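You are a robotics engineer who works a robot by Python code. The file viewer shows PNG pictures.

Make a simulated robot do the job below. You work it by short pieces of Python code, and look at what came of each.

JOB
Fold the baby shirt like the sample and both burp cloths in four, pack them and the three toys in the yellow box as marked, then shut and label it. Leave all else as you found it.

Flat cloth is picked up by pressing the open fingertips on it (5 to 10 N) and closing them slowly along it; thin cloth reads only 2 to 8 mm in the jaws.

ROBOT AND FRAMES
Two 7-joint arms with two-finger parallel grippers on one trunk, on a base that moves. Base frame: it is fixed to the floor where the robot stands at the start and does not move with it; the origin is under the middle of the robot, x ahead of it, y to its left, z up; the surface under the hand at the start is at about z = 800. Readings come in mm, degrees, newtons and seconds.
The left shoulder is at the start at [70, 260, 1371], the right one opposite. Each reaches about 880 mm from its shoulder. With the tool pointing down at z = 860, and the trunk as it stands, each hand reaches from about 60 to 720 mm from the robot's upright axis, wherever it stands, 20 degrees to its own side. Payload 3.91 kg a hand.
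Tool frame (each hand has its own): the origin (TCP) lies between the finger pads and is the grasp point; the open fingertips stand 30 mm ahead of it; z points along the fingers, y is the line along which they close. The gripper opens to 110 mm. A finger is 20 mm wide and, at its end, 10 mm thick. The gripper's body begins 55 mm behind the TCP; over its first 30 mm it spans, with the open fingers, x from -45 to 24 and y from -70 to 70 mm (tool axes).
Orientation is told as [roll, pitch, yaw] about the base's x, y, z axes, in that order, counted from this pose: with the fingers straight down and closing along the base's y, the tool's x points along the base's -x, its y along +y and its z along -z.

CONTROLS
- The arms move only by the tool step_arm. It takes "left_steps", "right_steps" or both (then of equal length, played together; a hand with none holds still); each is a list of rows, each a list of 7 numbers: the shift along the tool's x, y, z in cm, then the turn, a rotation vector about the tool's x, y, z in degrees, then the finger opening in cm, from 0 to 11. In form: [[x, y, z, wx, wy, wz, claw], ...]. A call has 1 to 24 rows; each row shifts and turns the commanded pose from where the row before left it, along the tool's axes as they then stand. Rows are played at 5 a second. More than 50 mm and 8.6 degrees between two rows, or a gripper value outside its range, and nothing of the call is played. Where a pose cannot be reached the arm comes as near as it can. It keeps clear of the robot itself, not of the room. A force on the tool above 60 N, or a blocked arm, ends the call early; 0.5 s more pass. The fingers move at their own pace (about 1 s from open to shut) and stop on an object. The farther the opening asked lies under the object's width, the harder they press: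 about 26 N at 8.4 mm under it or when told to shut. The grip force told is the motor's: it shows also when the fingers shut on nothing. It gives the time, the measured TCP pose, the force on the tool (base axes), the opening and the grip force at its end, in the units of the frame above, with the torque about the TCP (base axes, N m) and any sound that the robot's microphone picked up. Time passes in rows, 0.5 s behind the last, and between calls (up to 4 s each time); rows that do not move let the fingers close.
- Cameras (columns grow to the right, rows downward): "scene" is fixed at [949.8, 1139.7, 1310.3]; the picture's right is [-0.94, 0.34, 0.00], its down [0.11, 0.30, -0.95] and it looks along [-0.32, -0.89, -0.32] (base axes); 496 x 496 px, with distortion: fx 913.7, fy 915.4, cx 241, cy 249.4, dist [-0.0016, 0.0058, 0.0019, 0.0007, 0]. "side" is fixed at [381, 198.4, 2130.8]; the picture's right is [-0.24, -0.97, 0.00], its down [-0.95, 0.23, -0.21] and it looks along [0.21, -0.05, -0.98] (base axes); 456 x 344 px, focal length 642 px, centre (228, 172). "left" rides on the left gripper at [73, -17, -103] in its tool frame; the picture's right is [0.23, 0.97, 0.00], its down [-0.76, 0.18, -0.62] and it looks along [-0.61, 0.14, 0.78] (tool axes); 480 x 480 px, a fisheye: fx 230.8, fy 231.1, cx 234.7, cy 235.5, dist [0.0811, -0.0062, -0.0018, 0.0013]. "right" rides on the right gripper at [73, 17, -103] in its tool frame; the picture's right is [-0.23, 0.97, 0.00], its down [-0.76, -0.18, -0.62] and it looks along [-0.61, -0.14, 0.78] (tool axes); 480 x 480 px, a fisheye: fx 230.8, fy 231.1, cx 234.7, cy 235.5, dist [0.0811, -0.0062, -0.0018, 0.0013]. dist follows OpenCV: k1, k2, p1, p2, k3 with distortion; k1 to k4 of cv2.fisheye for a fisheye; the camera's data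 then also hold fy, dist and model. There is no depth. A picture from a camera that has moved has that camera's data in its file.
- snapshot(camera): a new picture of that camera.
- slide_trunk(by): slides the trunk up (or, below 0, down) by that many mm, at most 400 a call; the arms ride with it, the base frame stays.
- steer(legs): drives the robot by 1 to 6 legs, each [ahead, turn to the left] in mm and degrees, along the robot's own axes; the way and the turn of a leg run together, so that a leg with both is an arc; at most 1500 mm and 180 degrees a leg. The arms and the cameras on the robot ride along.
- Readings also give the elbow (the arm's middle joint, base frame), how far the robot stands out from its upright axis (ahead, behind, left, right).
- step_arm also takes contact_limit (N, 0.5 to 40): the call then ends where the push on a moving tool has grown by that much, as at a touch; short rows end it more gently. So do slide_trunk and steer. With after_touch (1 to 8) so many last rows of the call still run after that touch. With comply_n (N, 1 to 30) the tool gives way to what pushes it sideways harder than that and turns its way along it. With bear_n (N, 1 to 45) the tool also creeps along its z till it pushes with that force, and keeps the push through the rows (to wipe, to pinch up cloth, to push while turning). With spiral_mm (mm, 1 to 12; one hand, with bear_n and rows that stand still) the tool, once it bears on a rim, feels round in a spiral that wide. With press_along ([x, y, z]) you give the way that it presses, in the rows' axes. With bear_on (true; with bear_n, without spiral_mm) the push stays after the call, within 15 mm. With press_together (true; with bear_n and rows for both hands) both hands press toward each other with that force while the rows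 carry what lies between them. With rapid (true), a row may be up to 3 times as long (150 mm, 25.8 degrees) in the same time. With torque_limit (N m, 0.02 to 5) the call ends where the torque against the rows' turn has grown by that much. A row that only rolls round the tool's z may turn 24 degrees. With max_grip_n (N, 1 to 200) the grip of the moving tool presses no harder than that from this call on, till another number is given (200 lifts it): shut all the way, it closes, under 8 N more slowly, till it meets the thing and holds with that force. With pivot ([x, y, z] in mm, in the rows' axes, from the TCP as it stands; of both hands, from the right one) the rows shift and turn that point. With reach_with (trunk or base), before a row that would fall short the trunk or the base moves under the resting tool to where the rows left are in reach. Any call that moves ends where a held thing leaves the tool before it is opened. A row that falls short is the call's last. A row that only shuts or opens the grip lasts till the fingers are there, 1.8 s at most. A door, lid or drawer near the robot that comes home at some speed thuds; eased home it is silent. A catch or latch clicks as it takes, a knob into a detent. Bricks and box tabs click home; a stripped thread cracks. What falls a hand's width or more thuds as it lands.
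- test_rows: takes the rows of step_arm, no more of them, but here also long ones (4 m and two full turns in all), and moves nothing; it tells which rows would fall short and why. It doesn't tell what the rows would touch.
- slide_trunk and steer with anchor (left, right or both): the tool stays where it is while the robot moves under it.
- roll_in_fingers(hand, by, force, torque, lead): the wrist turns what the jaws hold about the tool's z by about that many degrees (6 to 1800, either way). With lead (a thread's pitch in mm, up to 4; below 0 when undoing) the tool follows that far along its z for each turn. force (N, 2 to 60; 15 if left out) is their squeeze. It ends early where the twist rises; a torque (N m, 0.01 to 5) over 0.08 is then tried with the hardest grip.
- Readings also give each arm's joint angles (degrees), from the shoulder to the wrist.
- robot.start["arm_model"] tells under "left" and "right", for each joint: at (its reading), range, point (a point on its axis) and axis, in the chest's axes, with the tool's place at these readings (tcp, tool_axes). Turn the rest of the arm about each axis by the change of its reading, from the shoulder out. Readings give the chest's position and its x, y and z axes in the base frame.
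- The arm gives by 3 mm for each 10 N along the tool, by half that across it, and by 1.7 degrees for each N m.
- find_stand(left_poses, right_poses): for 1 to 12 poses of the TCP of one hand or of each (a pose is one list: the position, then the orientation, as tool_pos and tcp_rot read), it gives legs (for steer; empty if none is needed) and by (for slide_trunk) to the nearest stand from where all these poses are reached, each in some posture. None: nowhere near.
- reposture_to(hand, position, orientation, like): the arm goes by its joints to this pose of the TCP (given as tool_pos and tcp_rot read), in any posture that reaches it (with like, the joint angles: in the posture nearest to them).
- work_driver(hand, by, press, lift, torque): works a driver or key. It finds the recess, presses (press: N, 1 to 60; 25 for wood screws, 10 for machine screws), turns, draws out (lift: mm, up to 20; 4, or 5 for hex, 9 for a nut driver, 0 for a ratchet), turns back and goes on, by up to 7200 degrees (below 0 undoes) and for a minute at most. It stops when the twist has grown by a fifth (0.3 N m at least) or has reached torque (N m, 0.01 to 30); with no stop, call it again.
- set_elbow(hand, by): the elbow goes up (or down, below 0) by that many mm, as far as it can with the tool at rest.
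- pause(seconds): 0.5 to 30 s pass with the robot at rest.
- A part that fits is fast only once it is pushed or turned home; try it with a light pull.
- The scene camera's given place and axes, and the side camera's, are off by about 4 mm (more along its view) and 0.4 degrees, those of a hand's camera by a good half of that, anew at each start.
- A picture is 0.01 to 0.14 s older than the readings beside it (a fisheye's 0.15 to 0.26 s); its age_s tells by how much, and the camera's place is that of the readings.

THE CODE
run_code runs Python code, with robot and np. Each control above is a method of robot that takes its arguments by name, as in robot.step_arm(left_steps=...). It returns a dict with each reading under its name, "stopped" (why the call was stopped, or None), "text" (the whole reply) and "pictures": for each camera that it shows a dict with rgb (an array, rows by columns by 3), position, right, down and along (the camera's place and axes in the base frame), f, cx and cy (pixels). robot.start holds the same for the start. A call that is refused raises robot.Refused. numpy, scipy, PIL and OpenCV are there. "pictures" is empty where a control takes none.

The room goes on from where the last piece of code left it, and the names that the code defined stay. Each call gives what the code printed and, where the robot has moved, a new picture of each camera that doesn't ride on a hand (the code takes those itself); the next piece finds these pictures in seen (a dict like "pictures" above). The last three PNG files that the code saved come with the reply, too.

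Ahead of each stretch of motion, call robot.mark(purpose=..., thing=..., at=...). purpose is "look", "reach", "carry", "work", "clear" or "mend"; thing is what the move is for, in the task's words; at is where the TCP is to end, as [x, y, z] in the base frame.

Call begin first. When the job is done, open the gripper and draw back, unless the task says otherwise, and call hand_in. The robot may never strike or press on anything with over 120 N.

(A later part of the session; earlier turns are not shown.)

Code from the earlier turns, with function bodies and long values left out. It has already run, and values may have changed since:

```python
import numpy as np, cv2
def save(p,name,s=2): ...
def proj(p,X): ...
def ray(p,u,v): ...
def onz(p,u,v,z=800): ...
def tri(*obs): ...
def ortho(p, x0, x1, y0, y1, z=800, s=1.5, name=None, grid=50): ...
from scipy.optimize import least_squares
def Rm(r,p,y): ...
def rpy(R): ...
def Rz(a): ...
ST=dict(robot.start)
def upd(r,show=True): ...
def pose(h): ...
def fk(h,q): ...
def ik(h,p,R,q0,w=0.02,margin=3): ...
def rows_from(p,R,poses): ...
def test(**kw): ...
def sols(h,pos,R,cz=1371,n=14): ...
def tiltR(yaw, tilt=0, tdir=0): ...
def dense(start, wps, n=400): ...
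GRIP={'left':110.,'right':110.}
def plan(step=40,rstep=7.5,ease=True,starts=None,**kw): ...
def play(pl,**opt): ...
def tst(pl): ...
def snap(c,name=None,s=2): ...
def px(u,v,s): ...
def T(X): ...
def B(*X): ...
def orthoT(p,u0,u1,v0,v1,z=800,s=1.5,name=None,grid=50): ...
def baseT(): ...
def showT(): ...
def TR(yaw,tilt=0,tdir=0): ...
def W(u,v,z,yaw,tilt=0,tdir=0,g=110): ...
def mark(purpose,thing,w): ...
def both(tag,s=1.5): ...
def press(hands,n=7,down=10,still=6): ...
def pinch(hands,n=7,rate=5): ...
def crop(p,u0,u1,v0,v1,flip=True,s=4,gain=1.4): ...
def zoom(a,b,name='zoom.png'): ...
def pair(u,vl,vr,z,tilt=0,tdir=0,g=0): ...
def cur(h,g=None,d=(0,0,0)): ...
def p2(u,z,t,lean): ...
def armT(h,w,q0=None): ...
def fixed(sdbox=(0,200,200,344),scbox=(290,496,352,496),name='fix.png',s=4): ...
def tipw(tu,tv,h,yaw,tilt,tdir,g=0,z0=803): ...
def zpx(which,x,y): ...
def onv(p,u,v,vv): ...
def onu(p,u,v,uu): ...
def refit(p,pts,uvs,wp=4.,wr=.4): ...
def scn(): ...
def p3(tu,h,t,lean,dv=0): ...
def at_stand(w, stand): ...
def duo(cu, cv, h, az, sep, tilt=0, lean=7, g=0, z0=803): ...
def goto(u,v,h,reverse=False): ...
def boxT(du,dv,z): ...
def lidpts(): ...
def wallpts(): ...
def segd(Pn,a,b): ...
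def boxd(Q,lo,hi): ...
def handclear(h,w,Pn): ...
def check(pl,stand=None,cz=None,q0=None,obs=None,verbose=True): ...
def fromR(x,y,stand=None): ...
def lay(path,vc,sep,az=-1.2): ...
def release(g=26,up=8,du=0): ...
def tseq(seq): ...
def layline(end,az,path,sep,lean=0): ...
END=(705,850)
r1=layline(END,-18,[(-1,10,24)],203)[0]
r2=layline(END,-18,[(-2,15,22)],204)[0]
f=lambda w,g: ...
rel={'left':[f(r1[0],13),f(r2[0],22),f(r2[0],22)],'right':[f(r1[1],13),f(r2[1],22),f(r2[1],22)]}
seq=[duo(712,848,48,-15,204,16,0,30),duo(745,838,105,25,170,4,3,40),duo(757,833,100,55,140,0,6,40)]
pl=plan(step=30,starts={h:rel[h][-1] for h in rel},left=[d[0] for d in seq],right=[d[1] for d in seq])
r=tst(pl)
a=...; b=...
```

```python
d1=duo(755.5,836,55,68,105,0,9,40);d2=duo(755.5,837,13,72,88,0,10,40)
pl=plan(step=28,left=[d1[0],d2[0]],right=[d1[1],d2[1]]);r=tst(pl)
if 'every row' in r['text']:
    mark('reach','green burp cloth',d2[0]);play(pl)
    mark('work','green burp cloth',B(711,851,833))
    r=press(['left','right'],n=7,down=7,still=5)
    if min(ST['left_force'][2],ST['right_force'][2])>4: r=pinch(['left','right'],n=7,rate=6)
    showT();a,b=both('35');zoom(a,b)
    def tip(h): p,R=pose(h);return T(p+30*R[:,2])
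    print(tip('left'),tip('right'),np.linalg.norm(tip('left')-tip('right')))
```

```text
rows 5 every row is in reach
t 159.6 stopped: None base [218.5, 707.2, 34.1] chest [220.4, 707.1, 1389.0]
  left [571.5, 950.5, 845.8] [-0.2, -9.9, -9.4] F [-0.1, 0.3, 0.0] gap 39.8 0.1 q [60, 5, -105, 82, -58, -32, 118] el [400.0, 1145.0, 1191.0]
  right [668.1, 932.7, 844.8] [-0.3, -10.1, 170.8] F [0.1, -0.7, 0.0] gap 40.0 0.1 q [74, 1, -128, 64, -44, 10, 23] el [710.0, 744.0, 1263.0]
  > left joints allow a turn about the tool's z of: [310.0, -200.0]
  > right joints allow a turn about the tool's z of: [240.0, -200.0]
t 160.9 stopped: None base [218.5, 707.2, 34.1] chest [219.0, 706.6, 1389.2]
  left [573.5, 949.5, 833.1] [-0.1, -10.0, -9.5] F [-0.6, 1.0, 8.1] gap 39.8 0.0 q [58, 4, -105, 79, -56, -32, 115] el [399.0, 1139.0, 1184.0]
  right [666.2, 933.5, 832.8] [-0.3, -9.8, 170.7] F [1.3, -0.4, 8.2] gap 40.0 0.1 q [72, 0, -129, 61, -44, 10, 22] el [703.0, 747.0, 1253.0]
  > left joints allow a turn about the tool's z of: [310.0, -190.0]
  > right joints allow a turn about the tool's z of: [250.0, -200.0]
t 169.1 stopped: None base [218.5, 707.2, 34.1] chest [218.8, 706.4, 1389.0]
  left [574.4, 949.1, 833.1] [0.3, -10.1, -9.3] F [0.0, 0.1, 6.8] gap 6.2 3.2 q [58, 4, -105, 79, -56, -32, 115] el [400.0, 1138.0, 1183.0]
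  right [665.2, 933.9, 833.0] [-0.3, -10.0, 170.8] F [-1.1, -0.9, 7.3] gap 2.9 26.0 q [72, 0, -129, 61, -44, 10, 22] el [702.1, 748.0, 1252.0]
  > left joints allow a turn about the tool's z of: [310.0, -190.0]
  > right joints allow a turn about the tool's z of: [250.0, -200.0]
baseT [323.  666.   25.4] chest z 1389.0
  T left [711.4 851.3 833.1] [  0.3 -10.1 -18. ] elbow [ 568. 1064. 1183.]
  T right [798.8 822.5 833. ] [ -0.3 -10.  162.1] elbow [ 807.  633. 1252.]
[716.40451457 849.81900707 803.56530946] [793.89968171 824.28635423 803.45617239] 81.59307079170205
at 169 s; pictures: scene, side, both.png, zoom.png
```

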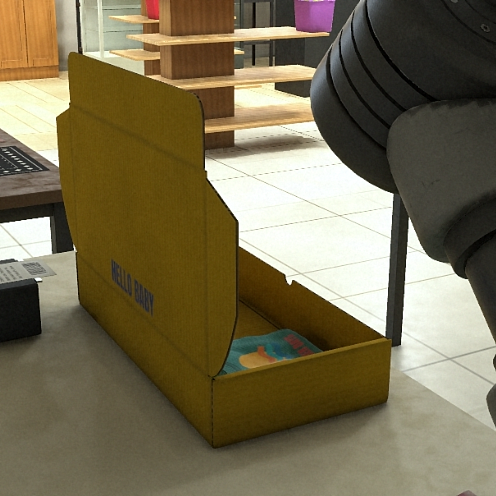

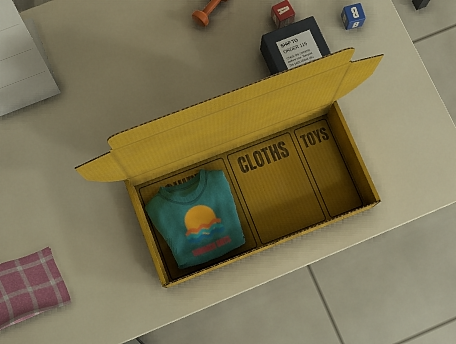

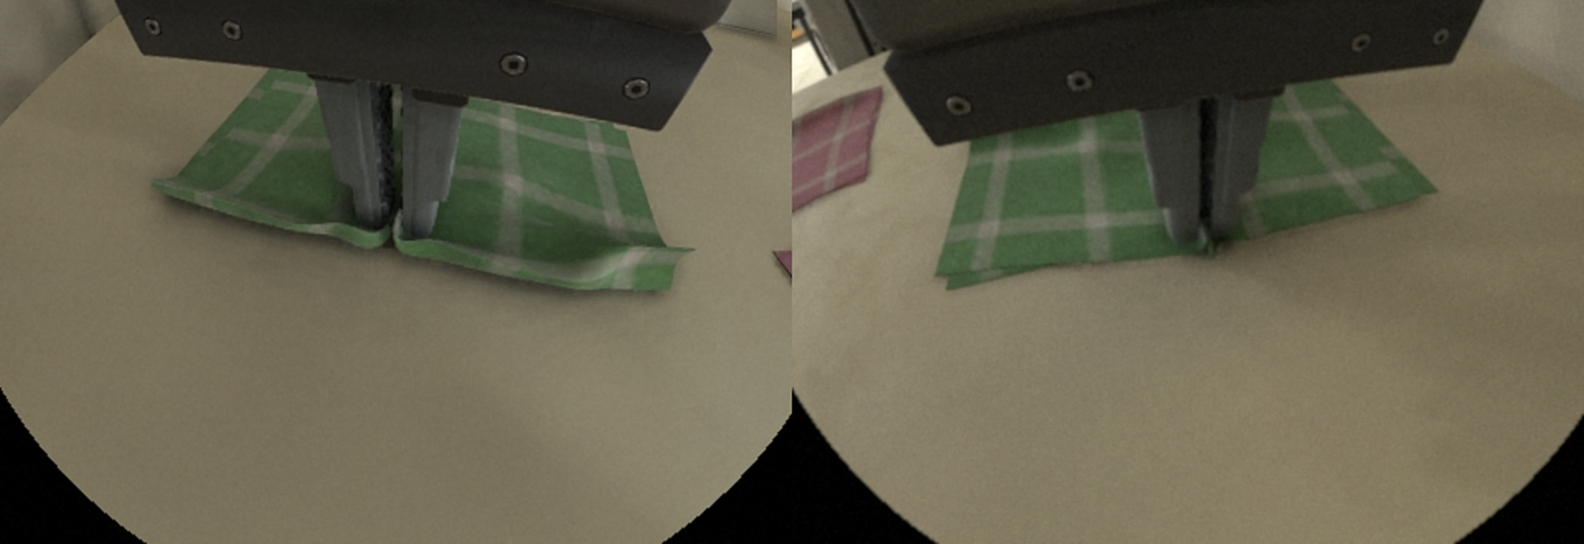

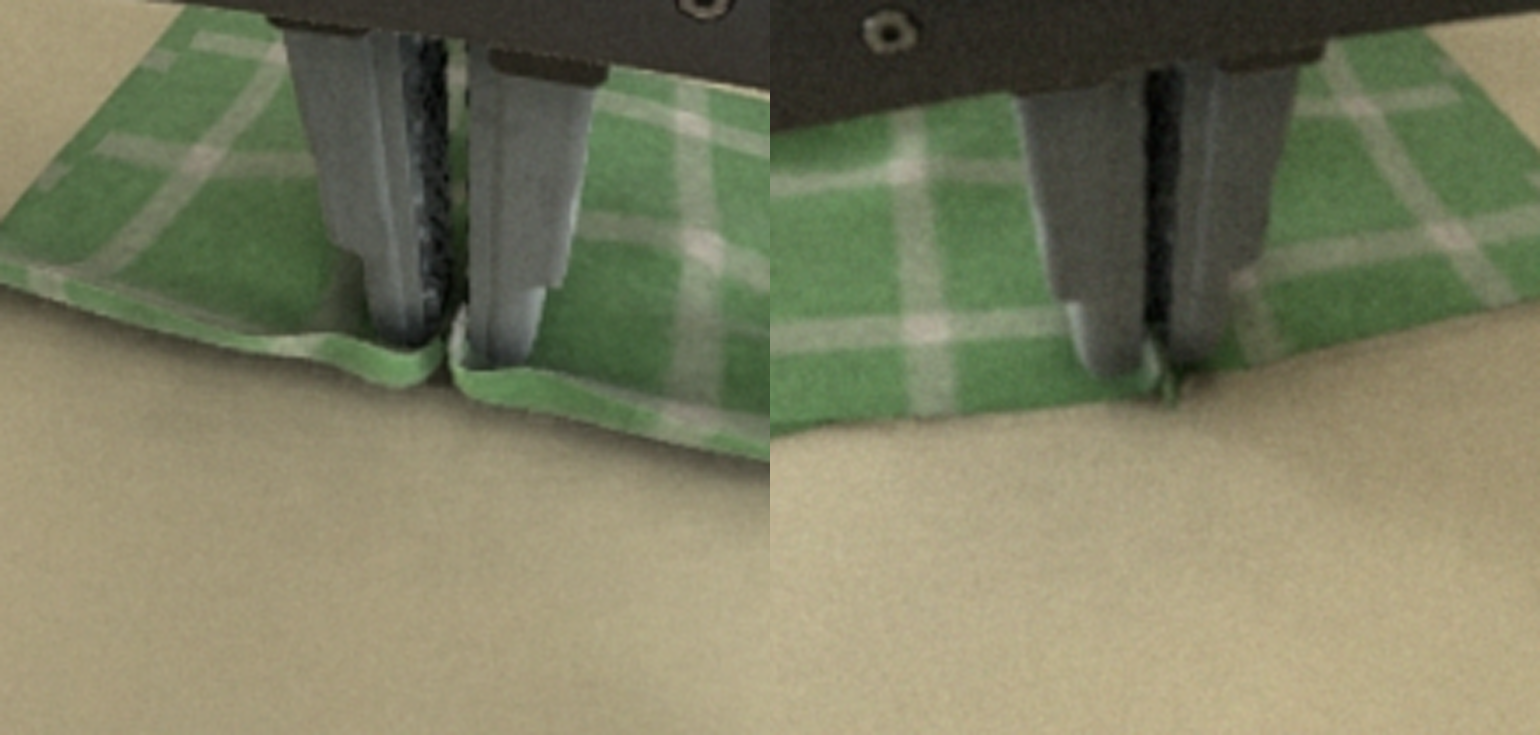

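```python
r=upd(robot.step_arm(left_steps=[[0]*7]*2,right_steps=[[0]*7]*2))
if ST['left_grip_force']>15:
    seq=[duo(755,837,75,72,81,0,10),duo(740,830,140,62,81,0,10)]
    pl=plan(step=22,left=[d[0] for d in seq],right=[d[1] for d in seq]);r=tst(pl)
    if 'every row' in r['text']:
        mark('work','green burp cloth',seq[-1][0]);play(pl);showT();a,b=both('36');zoom(a,b)
```

```text
t 169.6 stopped: None base [218.5, 707.2, 34.1] chest [218.8, 706.4, 1389.0]
  left [574.4, 949.1, 833.1] [0.3, -10.1, -9.3] F [-0.1, -0.1, 6.7] gap 6.2 3.3 q [58, 4, -105, 79, -56, -32, 115] el [400.0, 1138.0, 1183.0]
  right [665.2, 933.9, 833.0] [-0.3, -10.0, 170.8] F [-1.1, -0.9, 7.4] gap 2.9 26.5 q [72, 0, -129, 61, -44, 10, 22] el [702.1, 748.0, 1252.0]
  > left joints allow a turn about the tool's z of: [310.0, -190.0]
  > right joints allow a turn about the tool's z of: [250.0, -200.0]
at 170 s; pictures: scene, side
```

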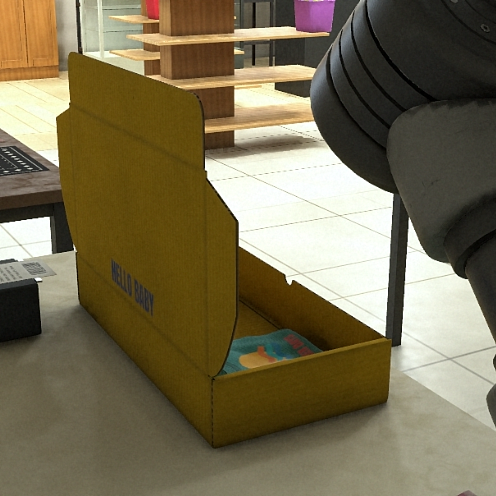

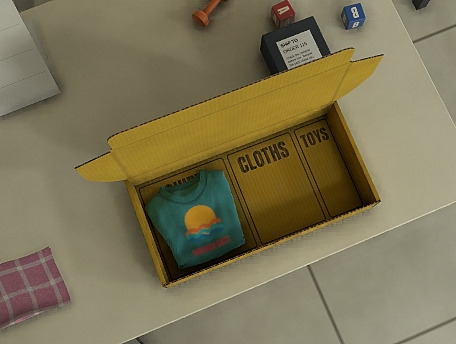

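```python
mark('work','green burp cloth',B(711,851,975))
pl={h:[cur(h,0,(0,0,2.5)),cur(h,0,(0,0,5)),cur(h,0,(0,0,9)),cur(h,0,(0,0,15))] for h in GRIP}
play(pl);a,b=both('36');zoom(a,b)
```

```text
t 170.9 stopped: None base [218.5, 707.2, 34.1] chest [220.4, 707.2, 1389.3]
  left [574.7, 949.3, 844.4] [0.2, -10.0, -9.3] F [1.2, -0.1, 0.3] gap 2.4 25.7 q [59, 4, -104, 81, -59, -33, 117] el [401.0, 1142.0, 1189.0]
  right [666.0, 933.8, 845.7] [-0.2, -10.0, 170.8] F [-1.0, 0.2, -0.2] gap 2.9 26.2 q [72, 2, -124, 64, -48, 8, 20] el [710.0, 740.0, 1256.0]
  > left joints allow a turn about the tool's z of: [310.0, -190.0]
  > right joints allow a turn about the tool's z of: [240.0, -200.0]
at 171 s; pictures: scene, side, both.png, zoom.png
```

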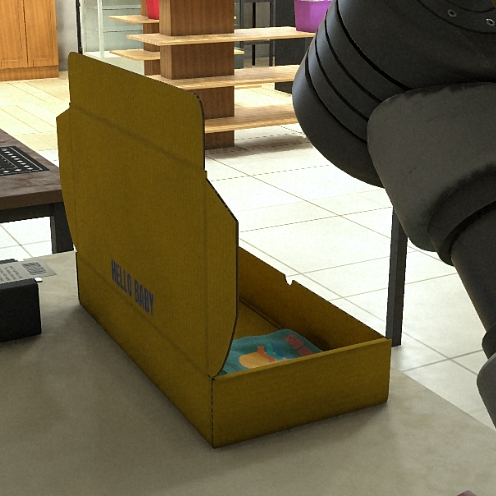

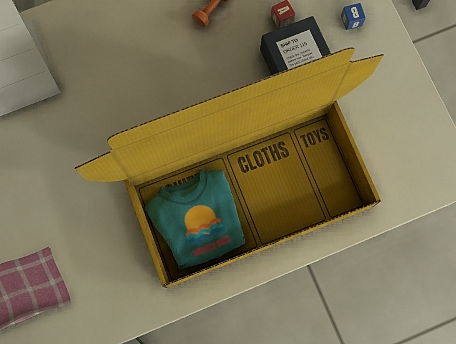

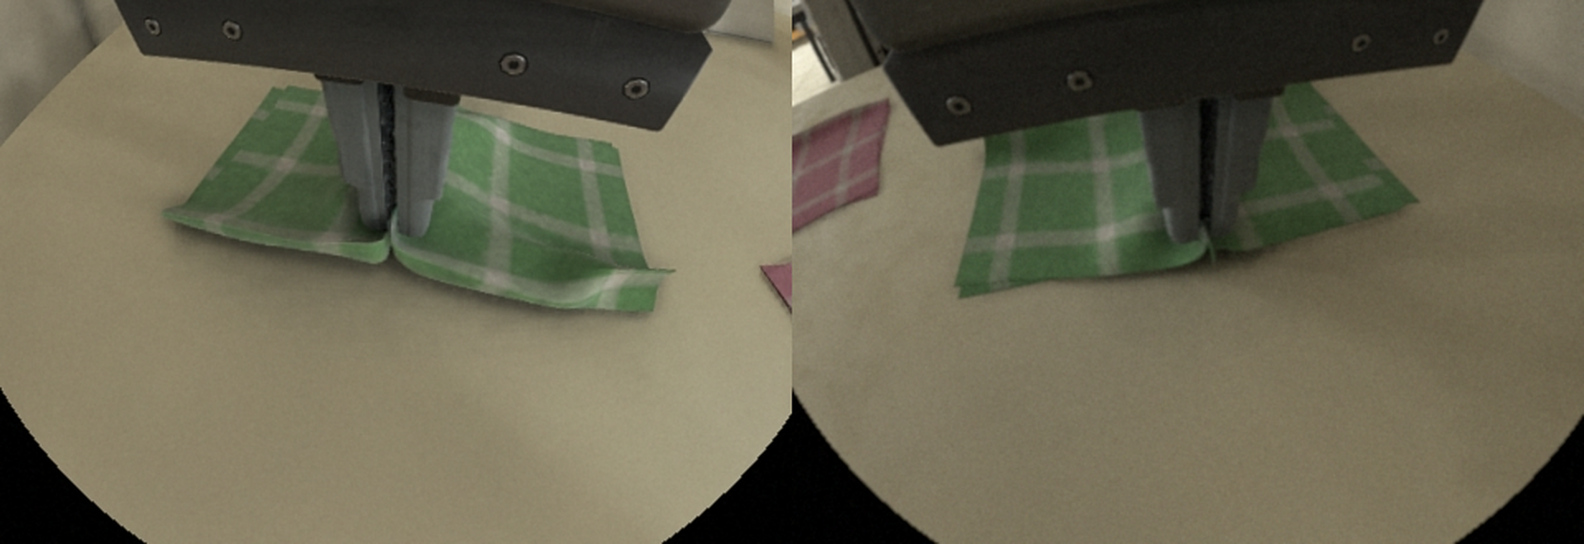

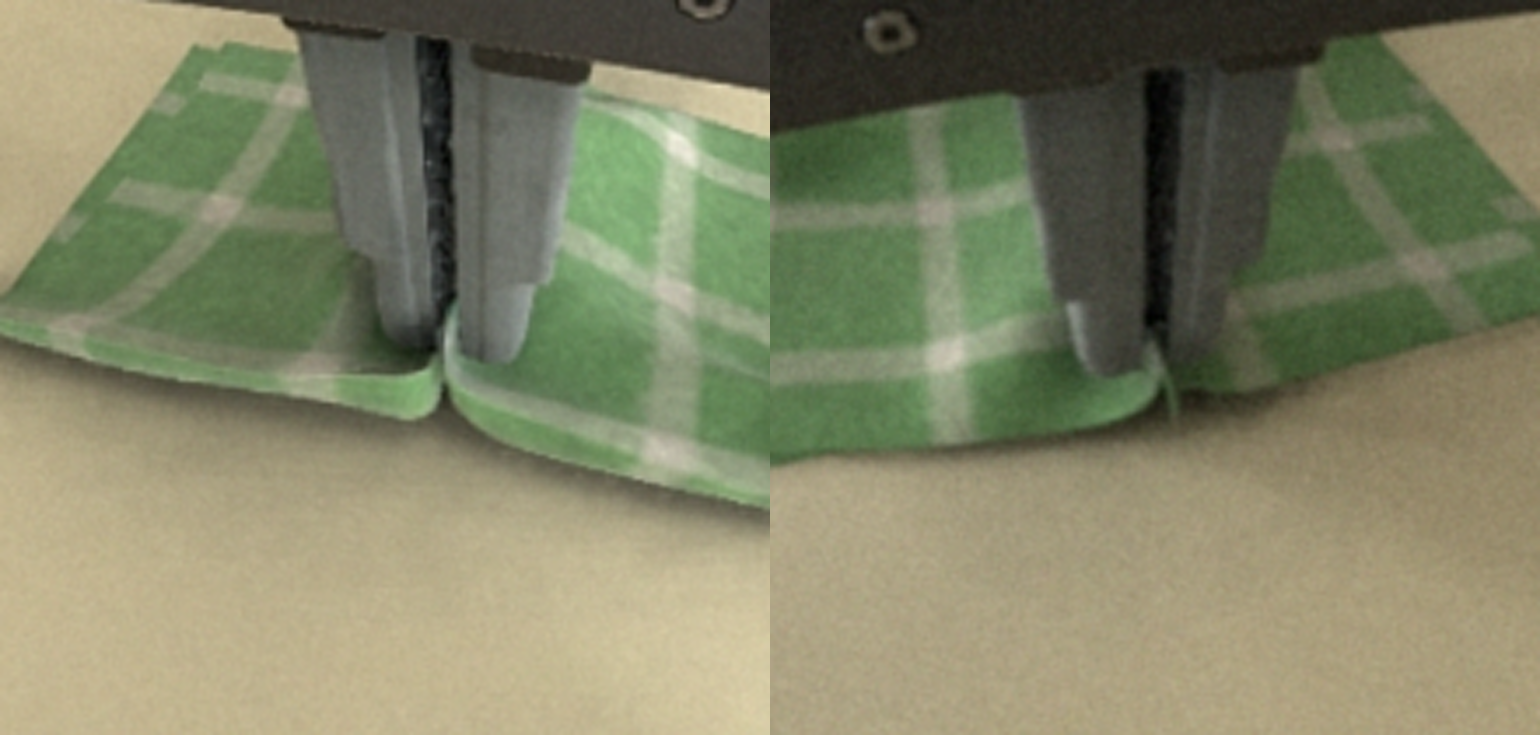

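```python
c=fromR(440,-40);print(c)
seq=[duo(755,837,80,71,80,0,10),duo(750,832,150,58,80,3,10),duo(c[0],c[1],228,baseT()[2]+15,80,10,10)]
pl=plan(step=22,rstep=5,left=[d[0] for d in seq],right=[d[1] for d in seq]);r=tst(pl)
if 'every row' in r['text']:
    mark('work','green burp cloth',seq[-1][0]);play(pl);showT();a,b=both('37');zoom(a,b)
for S in[(200,170,-20),(200,170,-12),(190,150,-15)]:
    sq=[duo(640,-58,228,-1.2,80,18,10),duo(692,-58,125,-1.2,80,30,10),duo(660,-58,103,-1.2,80,30,10),duo(605,-58,48,-1.2,80,27,10),duo(563,-58,12,-1.2,80,22,10)]
    print(S);tseq([(d,S) for d in sq]);_=check(plan(starts={'left':sq[0][0],'right':sq[0][1]},left=[d[0] for d in sq[1:]],right=[d[1] for d in sq[1:]]),stand=S)
```

```text
[737.58250054 818.61043451]
rows 12 every row is in reach
t 173.9 stopped: None base [218.5, 707.2, 34.1] chest [220.2, 707.3, 1389.5]
  left [566.5, 948.3, 1060.3] [9.9, -9.9, -42.7] F [0.2, -0.3, -0.2] gap 2.4 26.0 q [93, 2, -109, 115, -69, -19, 125] el [457.0, 1161.0, 1398.0]
  right [635.9, 887.1, 1059.5] [-10.3, -10.0, 140.8] F [-0.9, 0.2, 0.2] gap 2.9 26.8 q [91, 20, -107, 118, -63, -15, 78] el [784.0, 648.0, 1384.0]
  > left joints allow a turn about the tool's z of: [300.0, -50.0]
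  > right joints allow a turn about the tool's z of: [90.0, -250.0]
baseT [323.  666.   25.4] chest z 1389.5
  T left [ 703.4  851.7 1060.3] [  9.9  -9.9 -51.4] elbow [ 627. 1079. 1398.]
  T right [ 762.8  780.7 1059.5] [-10.3 -10.  132.1] elbow [ 873.  522. 1384.]
(200, 170, -20)
every row is in reach
left err 0 {'lid': (10, 'body', 2), 'walls': (0, 'body', 7)} q [66, -16, -130, 82, -57, -43, 118] elbow [ 611.  164. 1226.]
right err 0 {'lid': (10, 'body', 2), 'walls': (0, 'body', 7)} q [63, 29, -121, 102, -21, -38, 31] elbow [ 402. -352. 1219.]
(200, 170, -12)
every row is in reach
left err 0 {'lid': (10, 'body', 2), 'walls': (0, 'body', 7)} q [64, -21, -129, 76, -54, -41, 108] elbow [ 585.  192. 1222.]
right err 0 {'lid': (10, 'body', 2), 'walls': (0, 'body', 7)} q [60, 38, -120, 107, -16, -43, 29] elbow [ 427. -362. 1217.]
(190, 150, -15)
every row is in reach
left err 0 {'lid': (10, 'body', 2), 'walls': (0, 'body', 7)} q [66, -16, -130, 82, -54, -43, 112] elbow [ 599.  177. 1227.]
right err 0 {'lid': (10, 'body', 2), 'walls': (0, 'body', 7)} q [62, 31, -121, 104, -20, -42, 34] elbow [ 426. -361. 1216.]
at 175 s; pictures: scene, side, both.png, zoom.png
```

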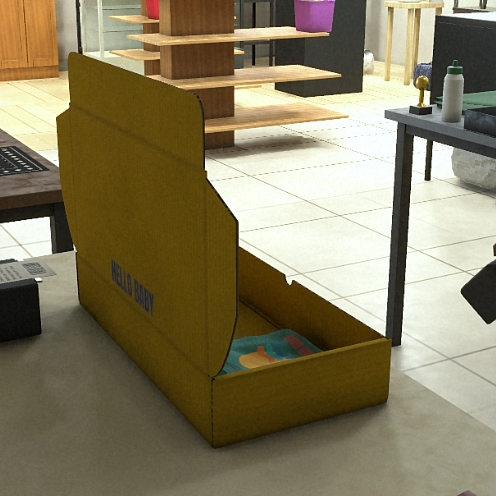

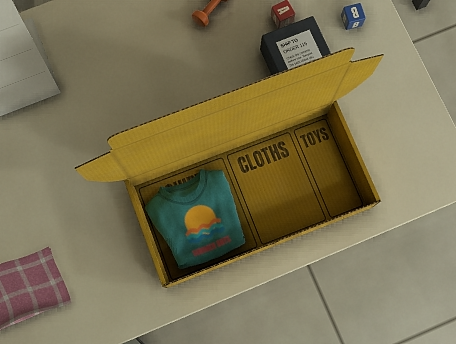

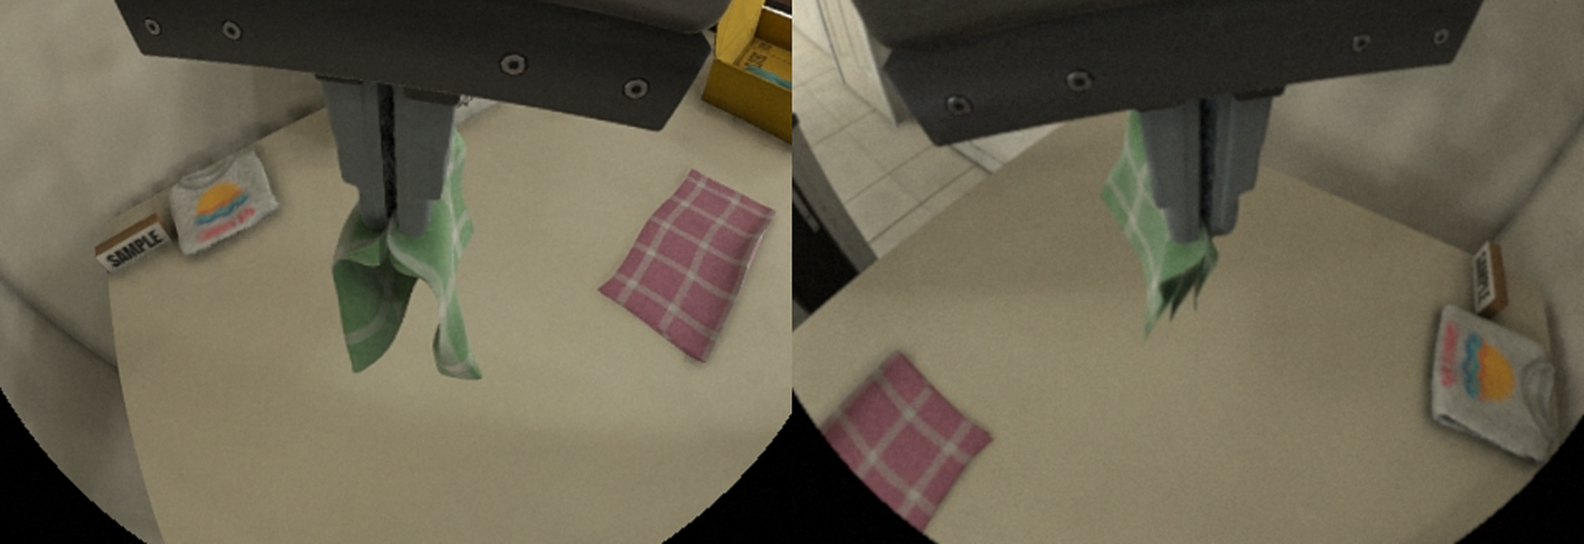

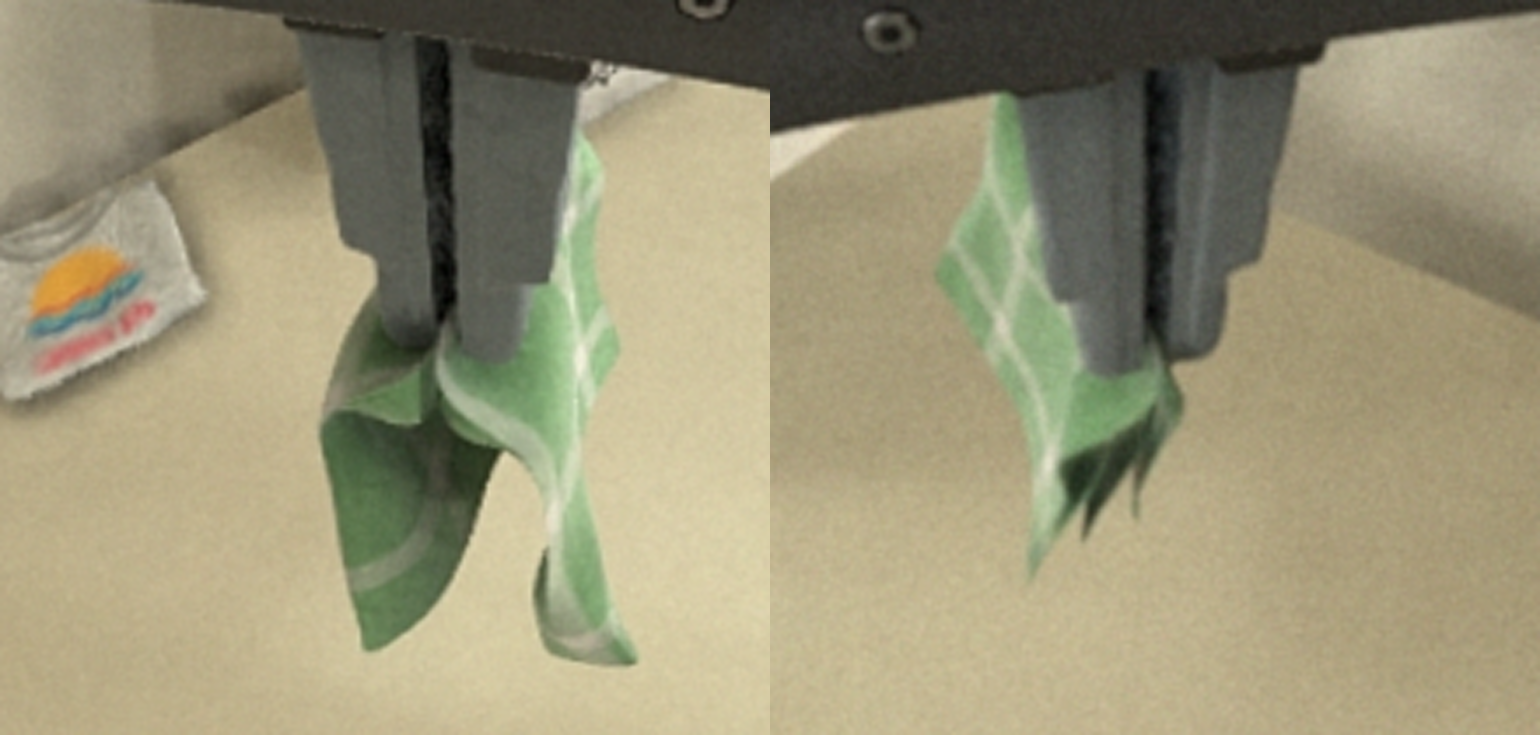

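```python
def simlegs(legs,s=None):
    u,v,h=baseT() if s is None else s
    for L,a in legs:
        c=L*(np.sinc(np.radians(a)/2/np.pi));u+=c*np.cos(np.radians(h+a/2));v+=c*np.sin(np.radians(h+a/2));h+=a
    return np.array([u,v,h])
h0=baseT()[2]
f=lambda x:simlegs([[-190,x[0]],[x[1],0]])[:2]-[195,160]
x=least_squares(f,[60,-350]).x
legs=[[-190,float(x[0])],[float(x[1]),0],[0,float(-17-h0-x[0])]];print(legs,simlegs(legs))
mark('carry','green burp cloth',B(610,35,1060))
upd(robot.steer(legs=legs));showT();a,b=both('38');_=fixed((100,340,110,344),(200,440,170,404),s=3.2)
```

```text
[[-190, 60.48455265978151], [-357.2652406223672, 0], [0, -102.88455265978152]] [195. 160. -17.]
t 184.0 stopped: None base [165.9, 185.3, -9.3] chest [170.7, 184.8, 1387.4]
  left [588.3, 122.2, 1059.6] [10.0, -10.1, -86.0] F [-0.1, -0.3, 0.0] gap 2.4 25.8 q [93, 2, -109, 115, -69, -19, 126] el [654.0, 352.0, 1397.0]
  right [597.3, 30.9, 1059.9] [-10.1, -9.9, 97.5] F [-0.2, 0.2, -0.2] gap 2.9 26.2 q [92, 20, -108, 118, -62, -15, 78] el [541.0, -243.0, 1389.0]
baseT [192.  158.1 -18. ] chest z 1387.4
  T left [ 600.    31.8 1059.6] [ 10.  -10.1 -94.7] elbow [ 700.  249. 1397.]
  T right [ 595.1  -59.8 1059.9] [-10.1  -9.9  88.8] elbow [ 498. -322. 1389.]
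at 184 s; pictures: scene, side, both.png, fix.png
```

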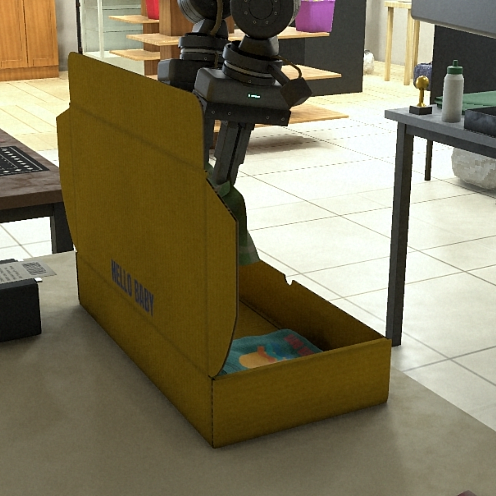

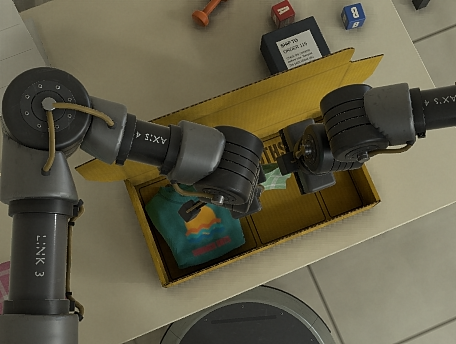

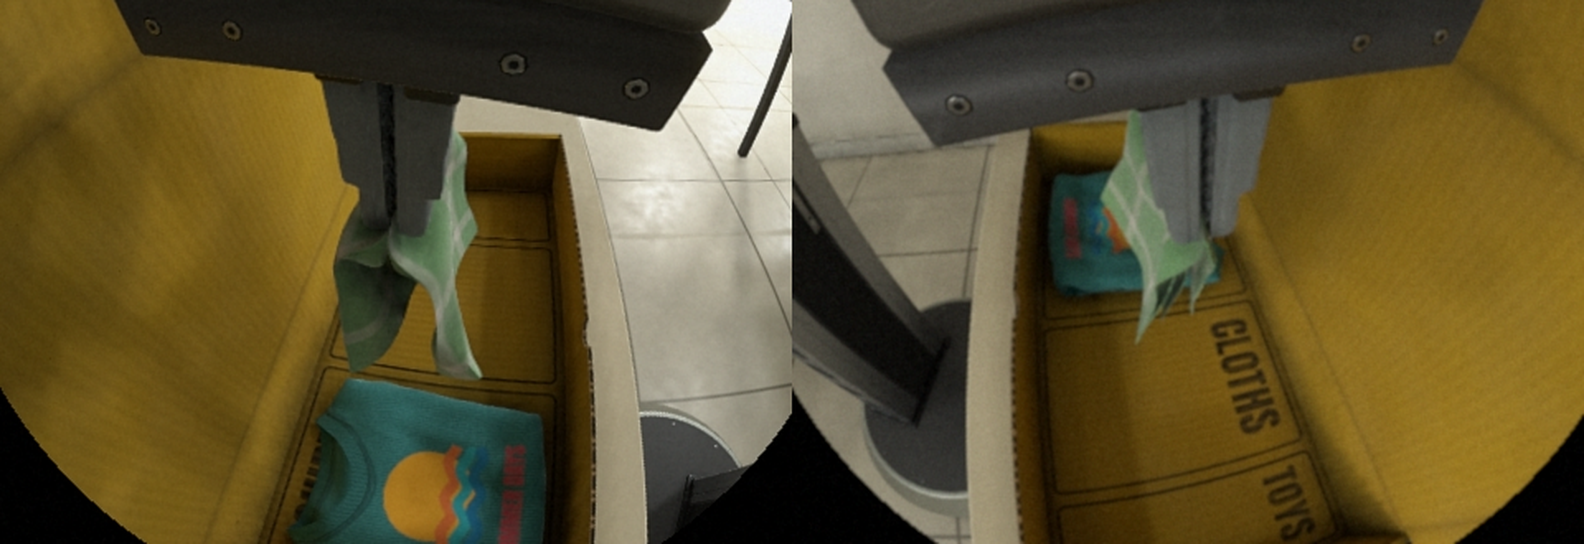

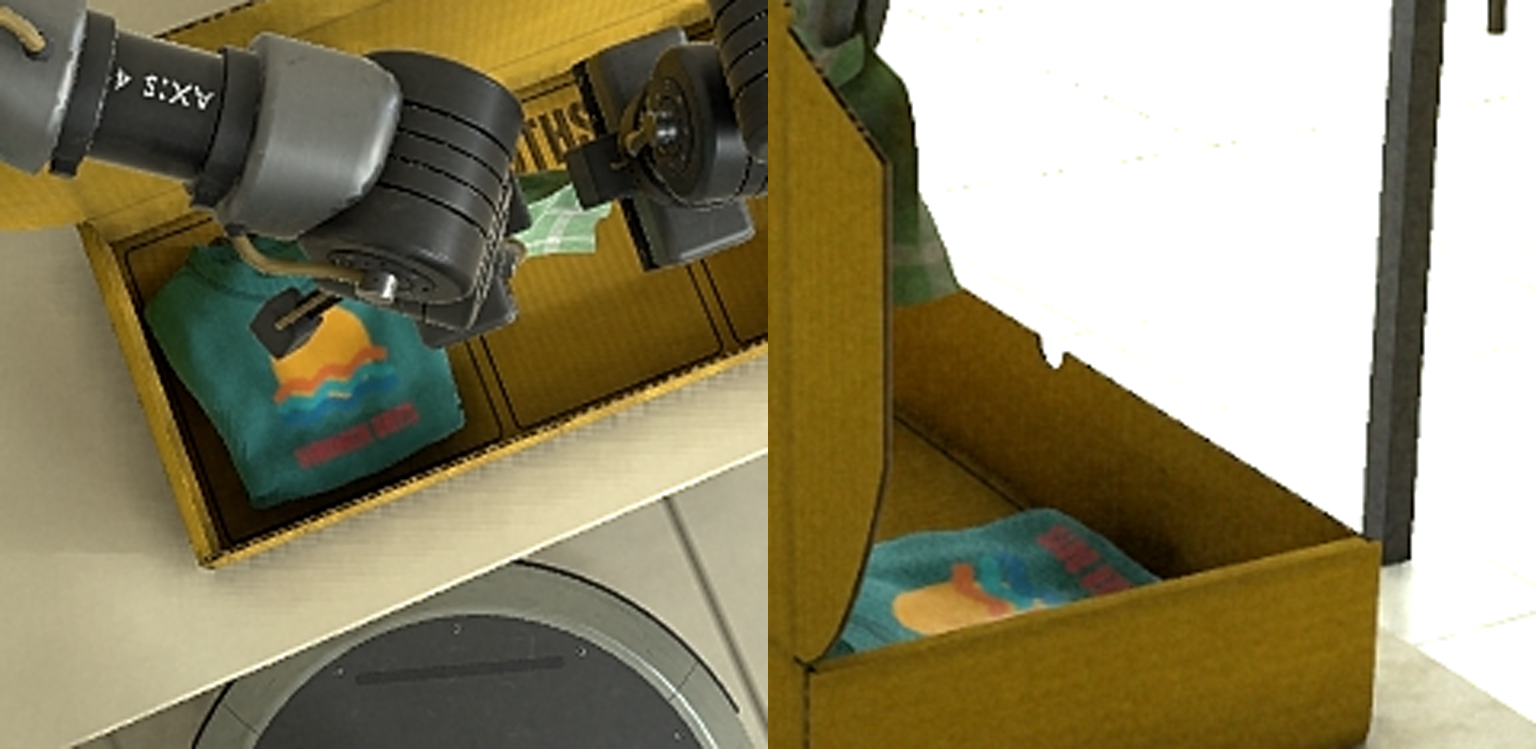

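```python
def lay2(path,vc=-59,sep=80): return [duo(u,vc,h,-1.2,sep,t,10) for u,h,t in path]
seq=[duo(660,-45,185,-1.5,80,26,10)]+lay2([(692,127,34),(670,108,32),(636,97,27)])
pl=plan(step=15,rstep=4,left=[d[0] for d in seq],right=[d[1] for d in seq]);r=tst(pl);_=check(pl)
if 'every row' in r['text']:
    mark('carry','green burp cloth',seq[-1][0]);play(pl);showT();a,b=both('39');zoom(a,b)
```

```text
rows 15 every row is in reach
left err 0 {'lid': (11, 'fing', 9), 'walls': (49, 'fing', 10)} q [78, -11, -124, 91, -63, -41, 119] elbow [ 646.  181. 1294.]
right err 0 {'lid': (11, 'fing', 9), 'walls': (49, 'fing', 10)} q [73, 28, -117, 106, -31, -38, 41] elbow [ 443. -359. 1275.]
t 187.7 stopped: None base [165.9, 185.3, -9.2] chest [170.2, 183.9, 1388.1]
  left [618.1, 80.8, 926.3] [27.3, -8.7, -87.2] F [0.0, -0.7, 0.0] gap 2.2 26.2 q [75, -10, -120, 91, -67, -43, 117] el [615.0, 284.0, 1279.0]
  right [629.7, -9.4, 926.7] [-27.3, -8.7, 102.0] F [-0.6, 0.4, 0.2] gap 2.9 26.2 q [72, 28, -115, 106, -32, -39, 40] el [492.0, -291.0, 1270.0]
  > left joints allow a turn about the tool's z of: [300.0, -70.0]
  > right joints allow a turn about the tool's z of: [150.0, -220.0]
baseT [192.  158.1 -17.9] chest z 1388.1
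  T left [623.2 -13.6 926.3] [ 27.3  -8.7 -95.9] elbow [ 651.  188. 1279.]
  T right [ 621.  -104.5  926.7] [-27.3  -8.7  93.3] elbow [ 442. -362. 1270.]
at 188 s; pictures: scene, side, both.png, zoom.png
```

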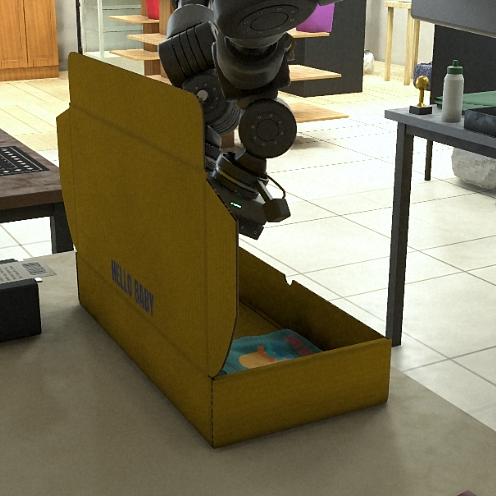

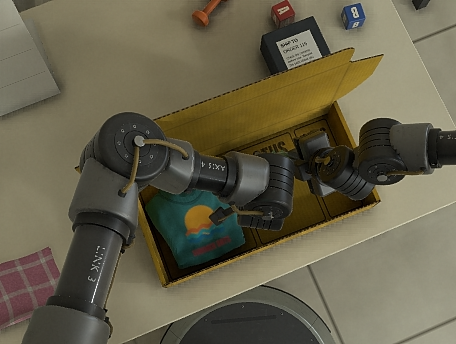

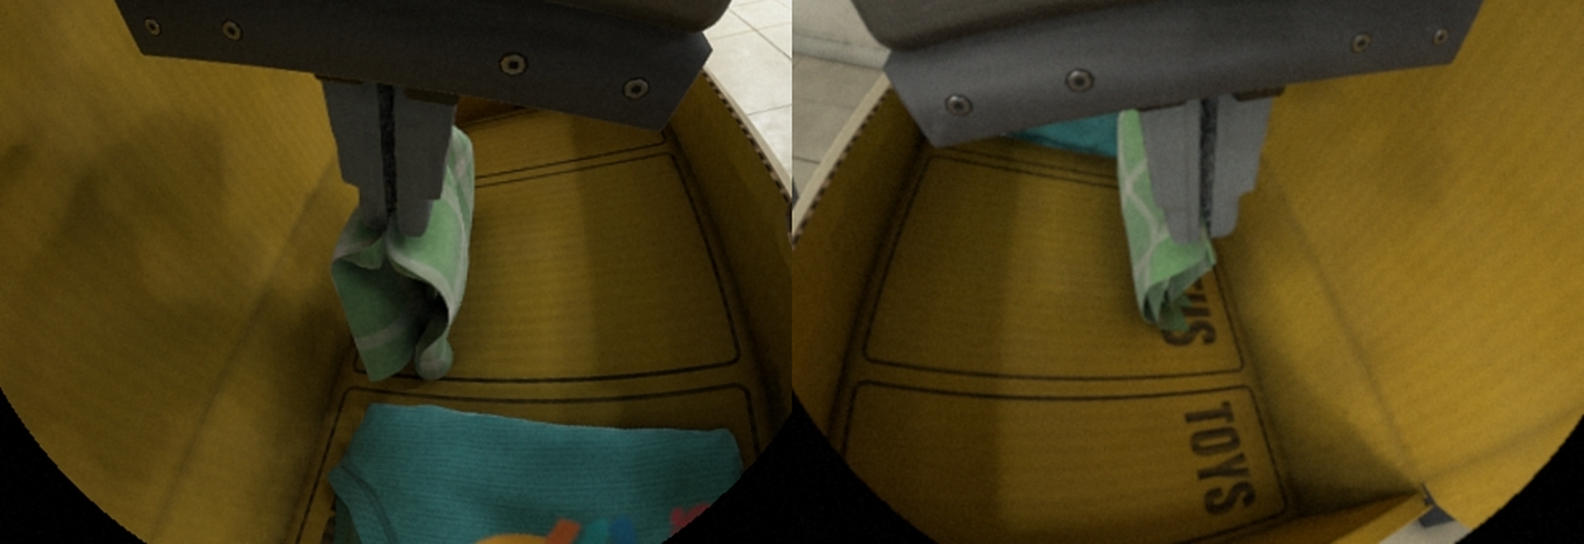

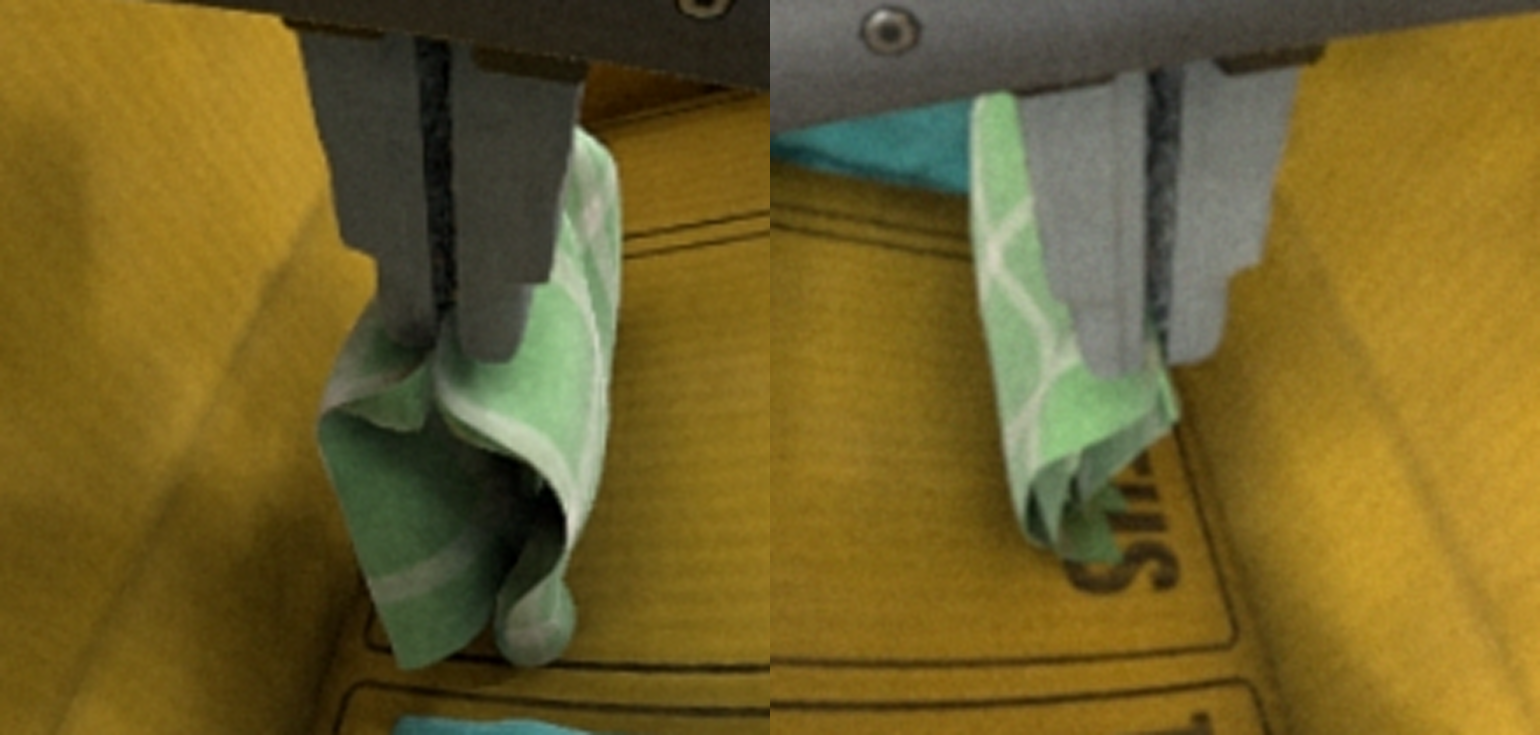

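```python
seq=lay2([(596,70,20),(562,32,11),(548,10,6)],vc=-63)
pl=plan(step=14,rstep=4,left=[d[0] for d in seq],right=[d[1] for d in seq]);r=tst(pl);_=check(pl)
if 'every row' in r['text']:
    mark('carry','green burp cloth',seq[-1][0]);play(pl);showT();a,b=both('40');zoom(a,b)
```

```text
rows 10 every row is in reach
left err 0 {'lid': (35, 'elbow', 9), 'walls': (3, 'body', 9)} q [65, -8, -120, 81, -51, -29, 103] elbow [ 629.  207. 1219.]
right err 0 {'lid': (65, 'body', 0), 'walls': (3, 'body', 9)} q [67, 25, -118, 96, -41, -23, 46] elbow [ 441. -338. 1234.]
t 190.6 stopped: None base [165.9, 185.3, -9.2] chest [169.9, 184.4, 1387.8]
  left [542.1, 64.2, 843.1] [6.2, -10.0, -83.3] F [0.8, -0.2, 1.9] gap 2.2 26.1 q [65, -8, -120, 82, -52, -30, 104] el [595.0, 298.0, 1217.0]
  right [554.6, -24.4, 844.2] [-6.2, -10.1, 98.7] F [0.2, -0.3, 5.8] gap 2.9 25.7 q [67, 25, -118, 97, -41, -23, 46] el [490.0, -269.0, 1235.0]
  > left joints allow a turn about the tool's z of: [290.0, -200.0]
  > right joints allow a turn about the tool's z of: [140.0, -230.0]
baseT [192.  158.1 -17.9] chest z 1387.8
  T left [545.6 -18.5 843.1] [  6.2 -10.  -92. ] elbow [ 633.  205. 1217.]
  T right [ 544.5 -108.   844.2] [ -6.2 -10.1  90. ] elbow [ 444. -340. 1235.]
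at 191 s; pictures: scene, side, both.png, zoom.png
```

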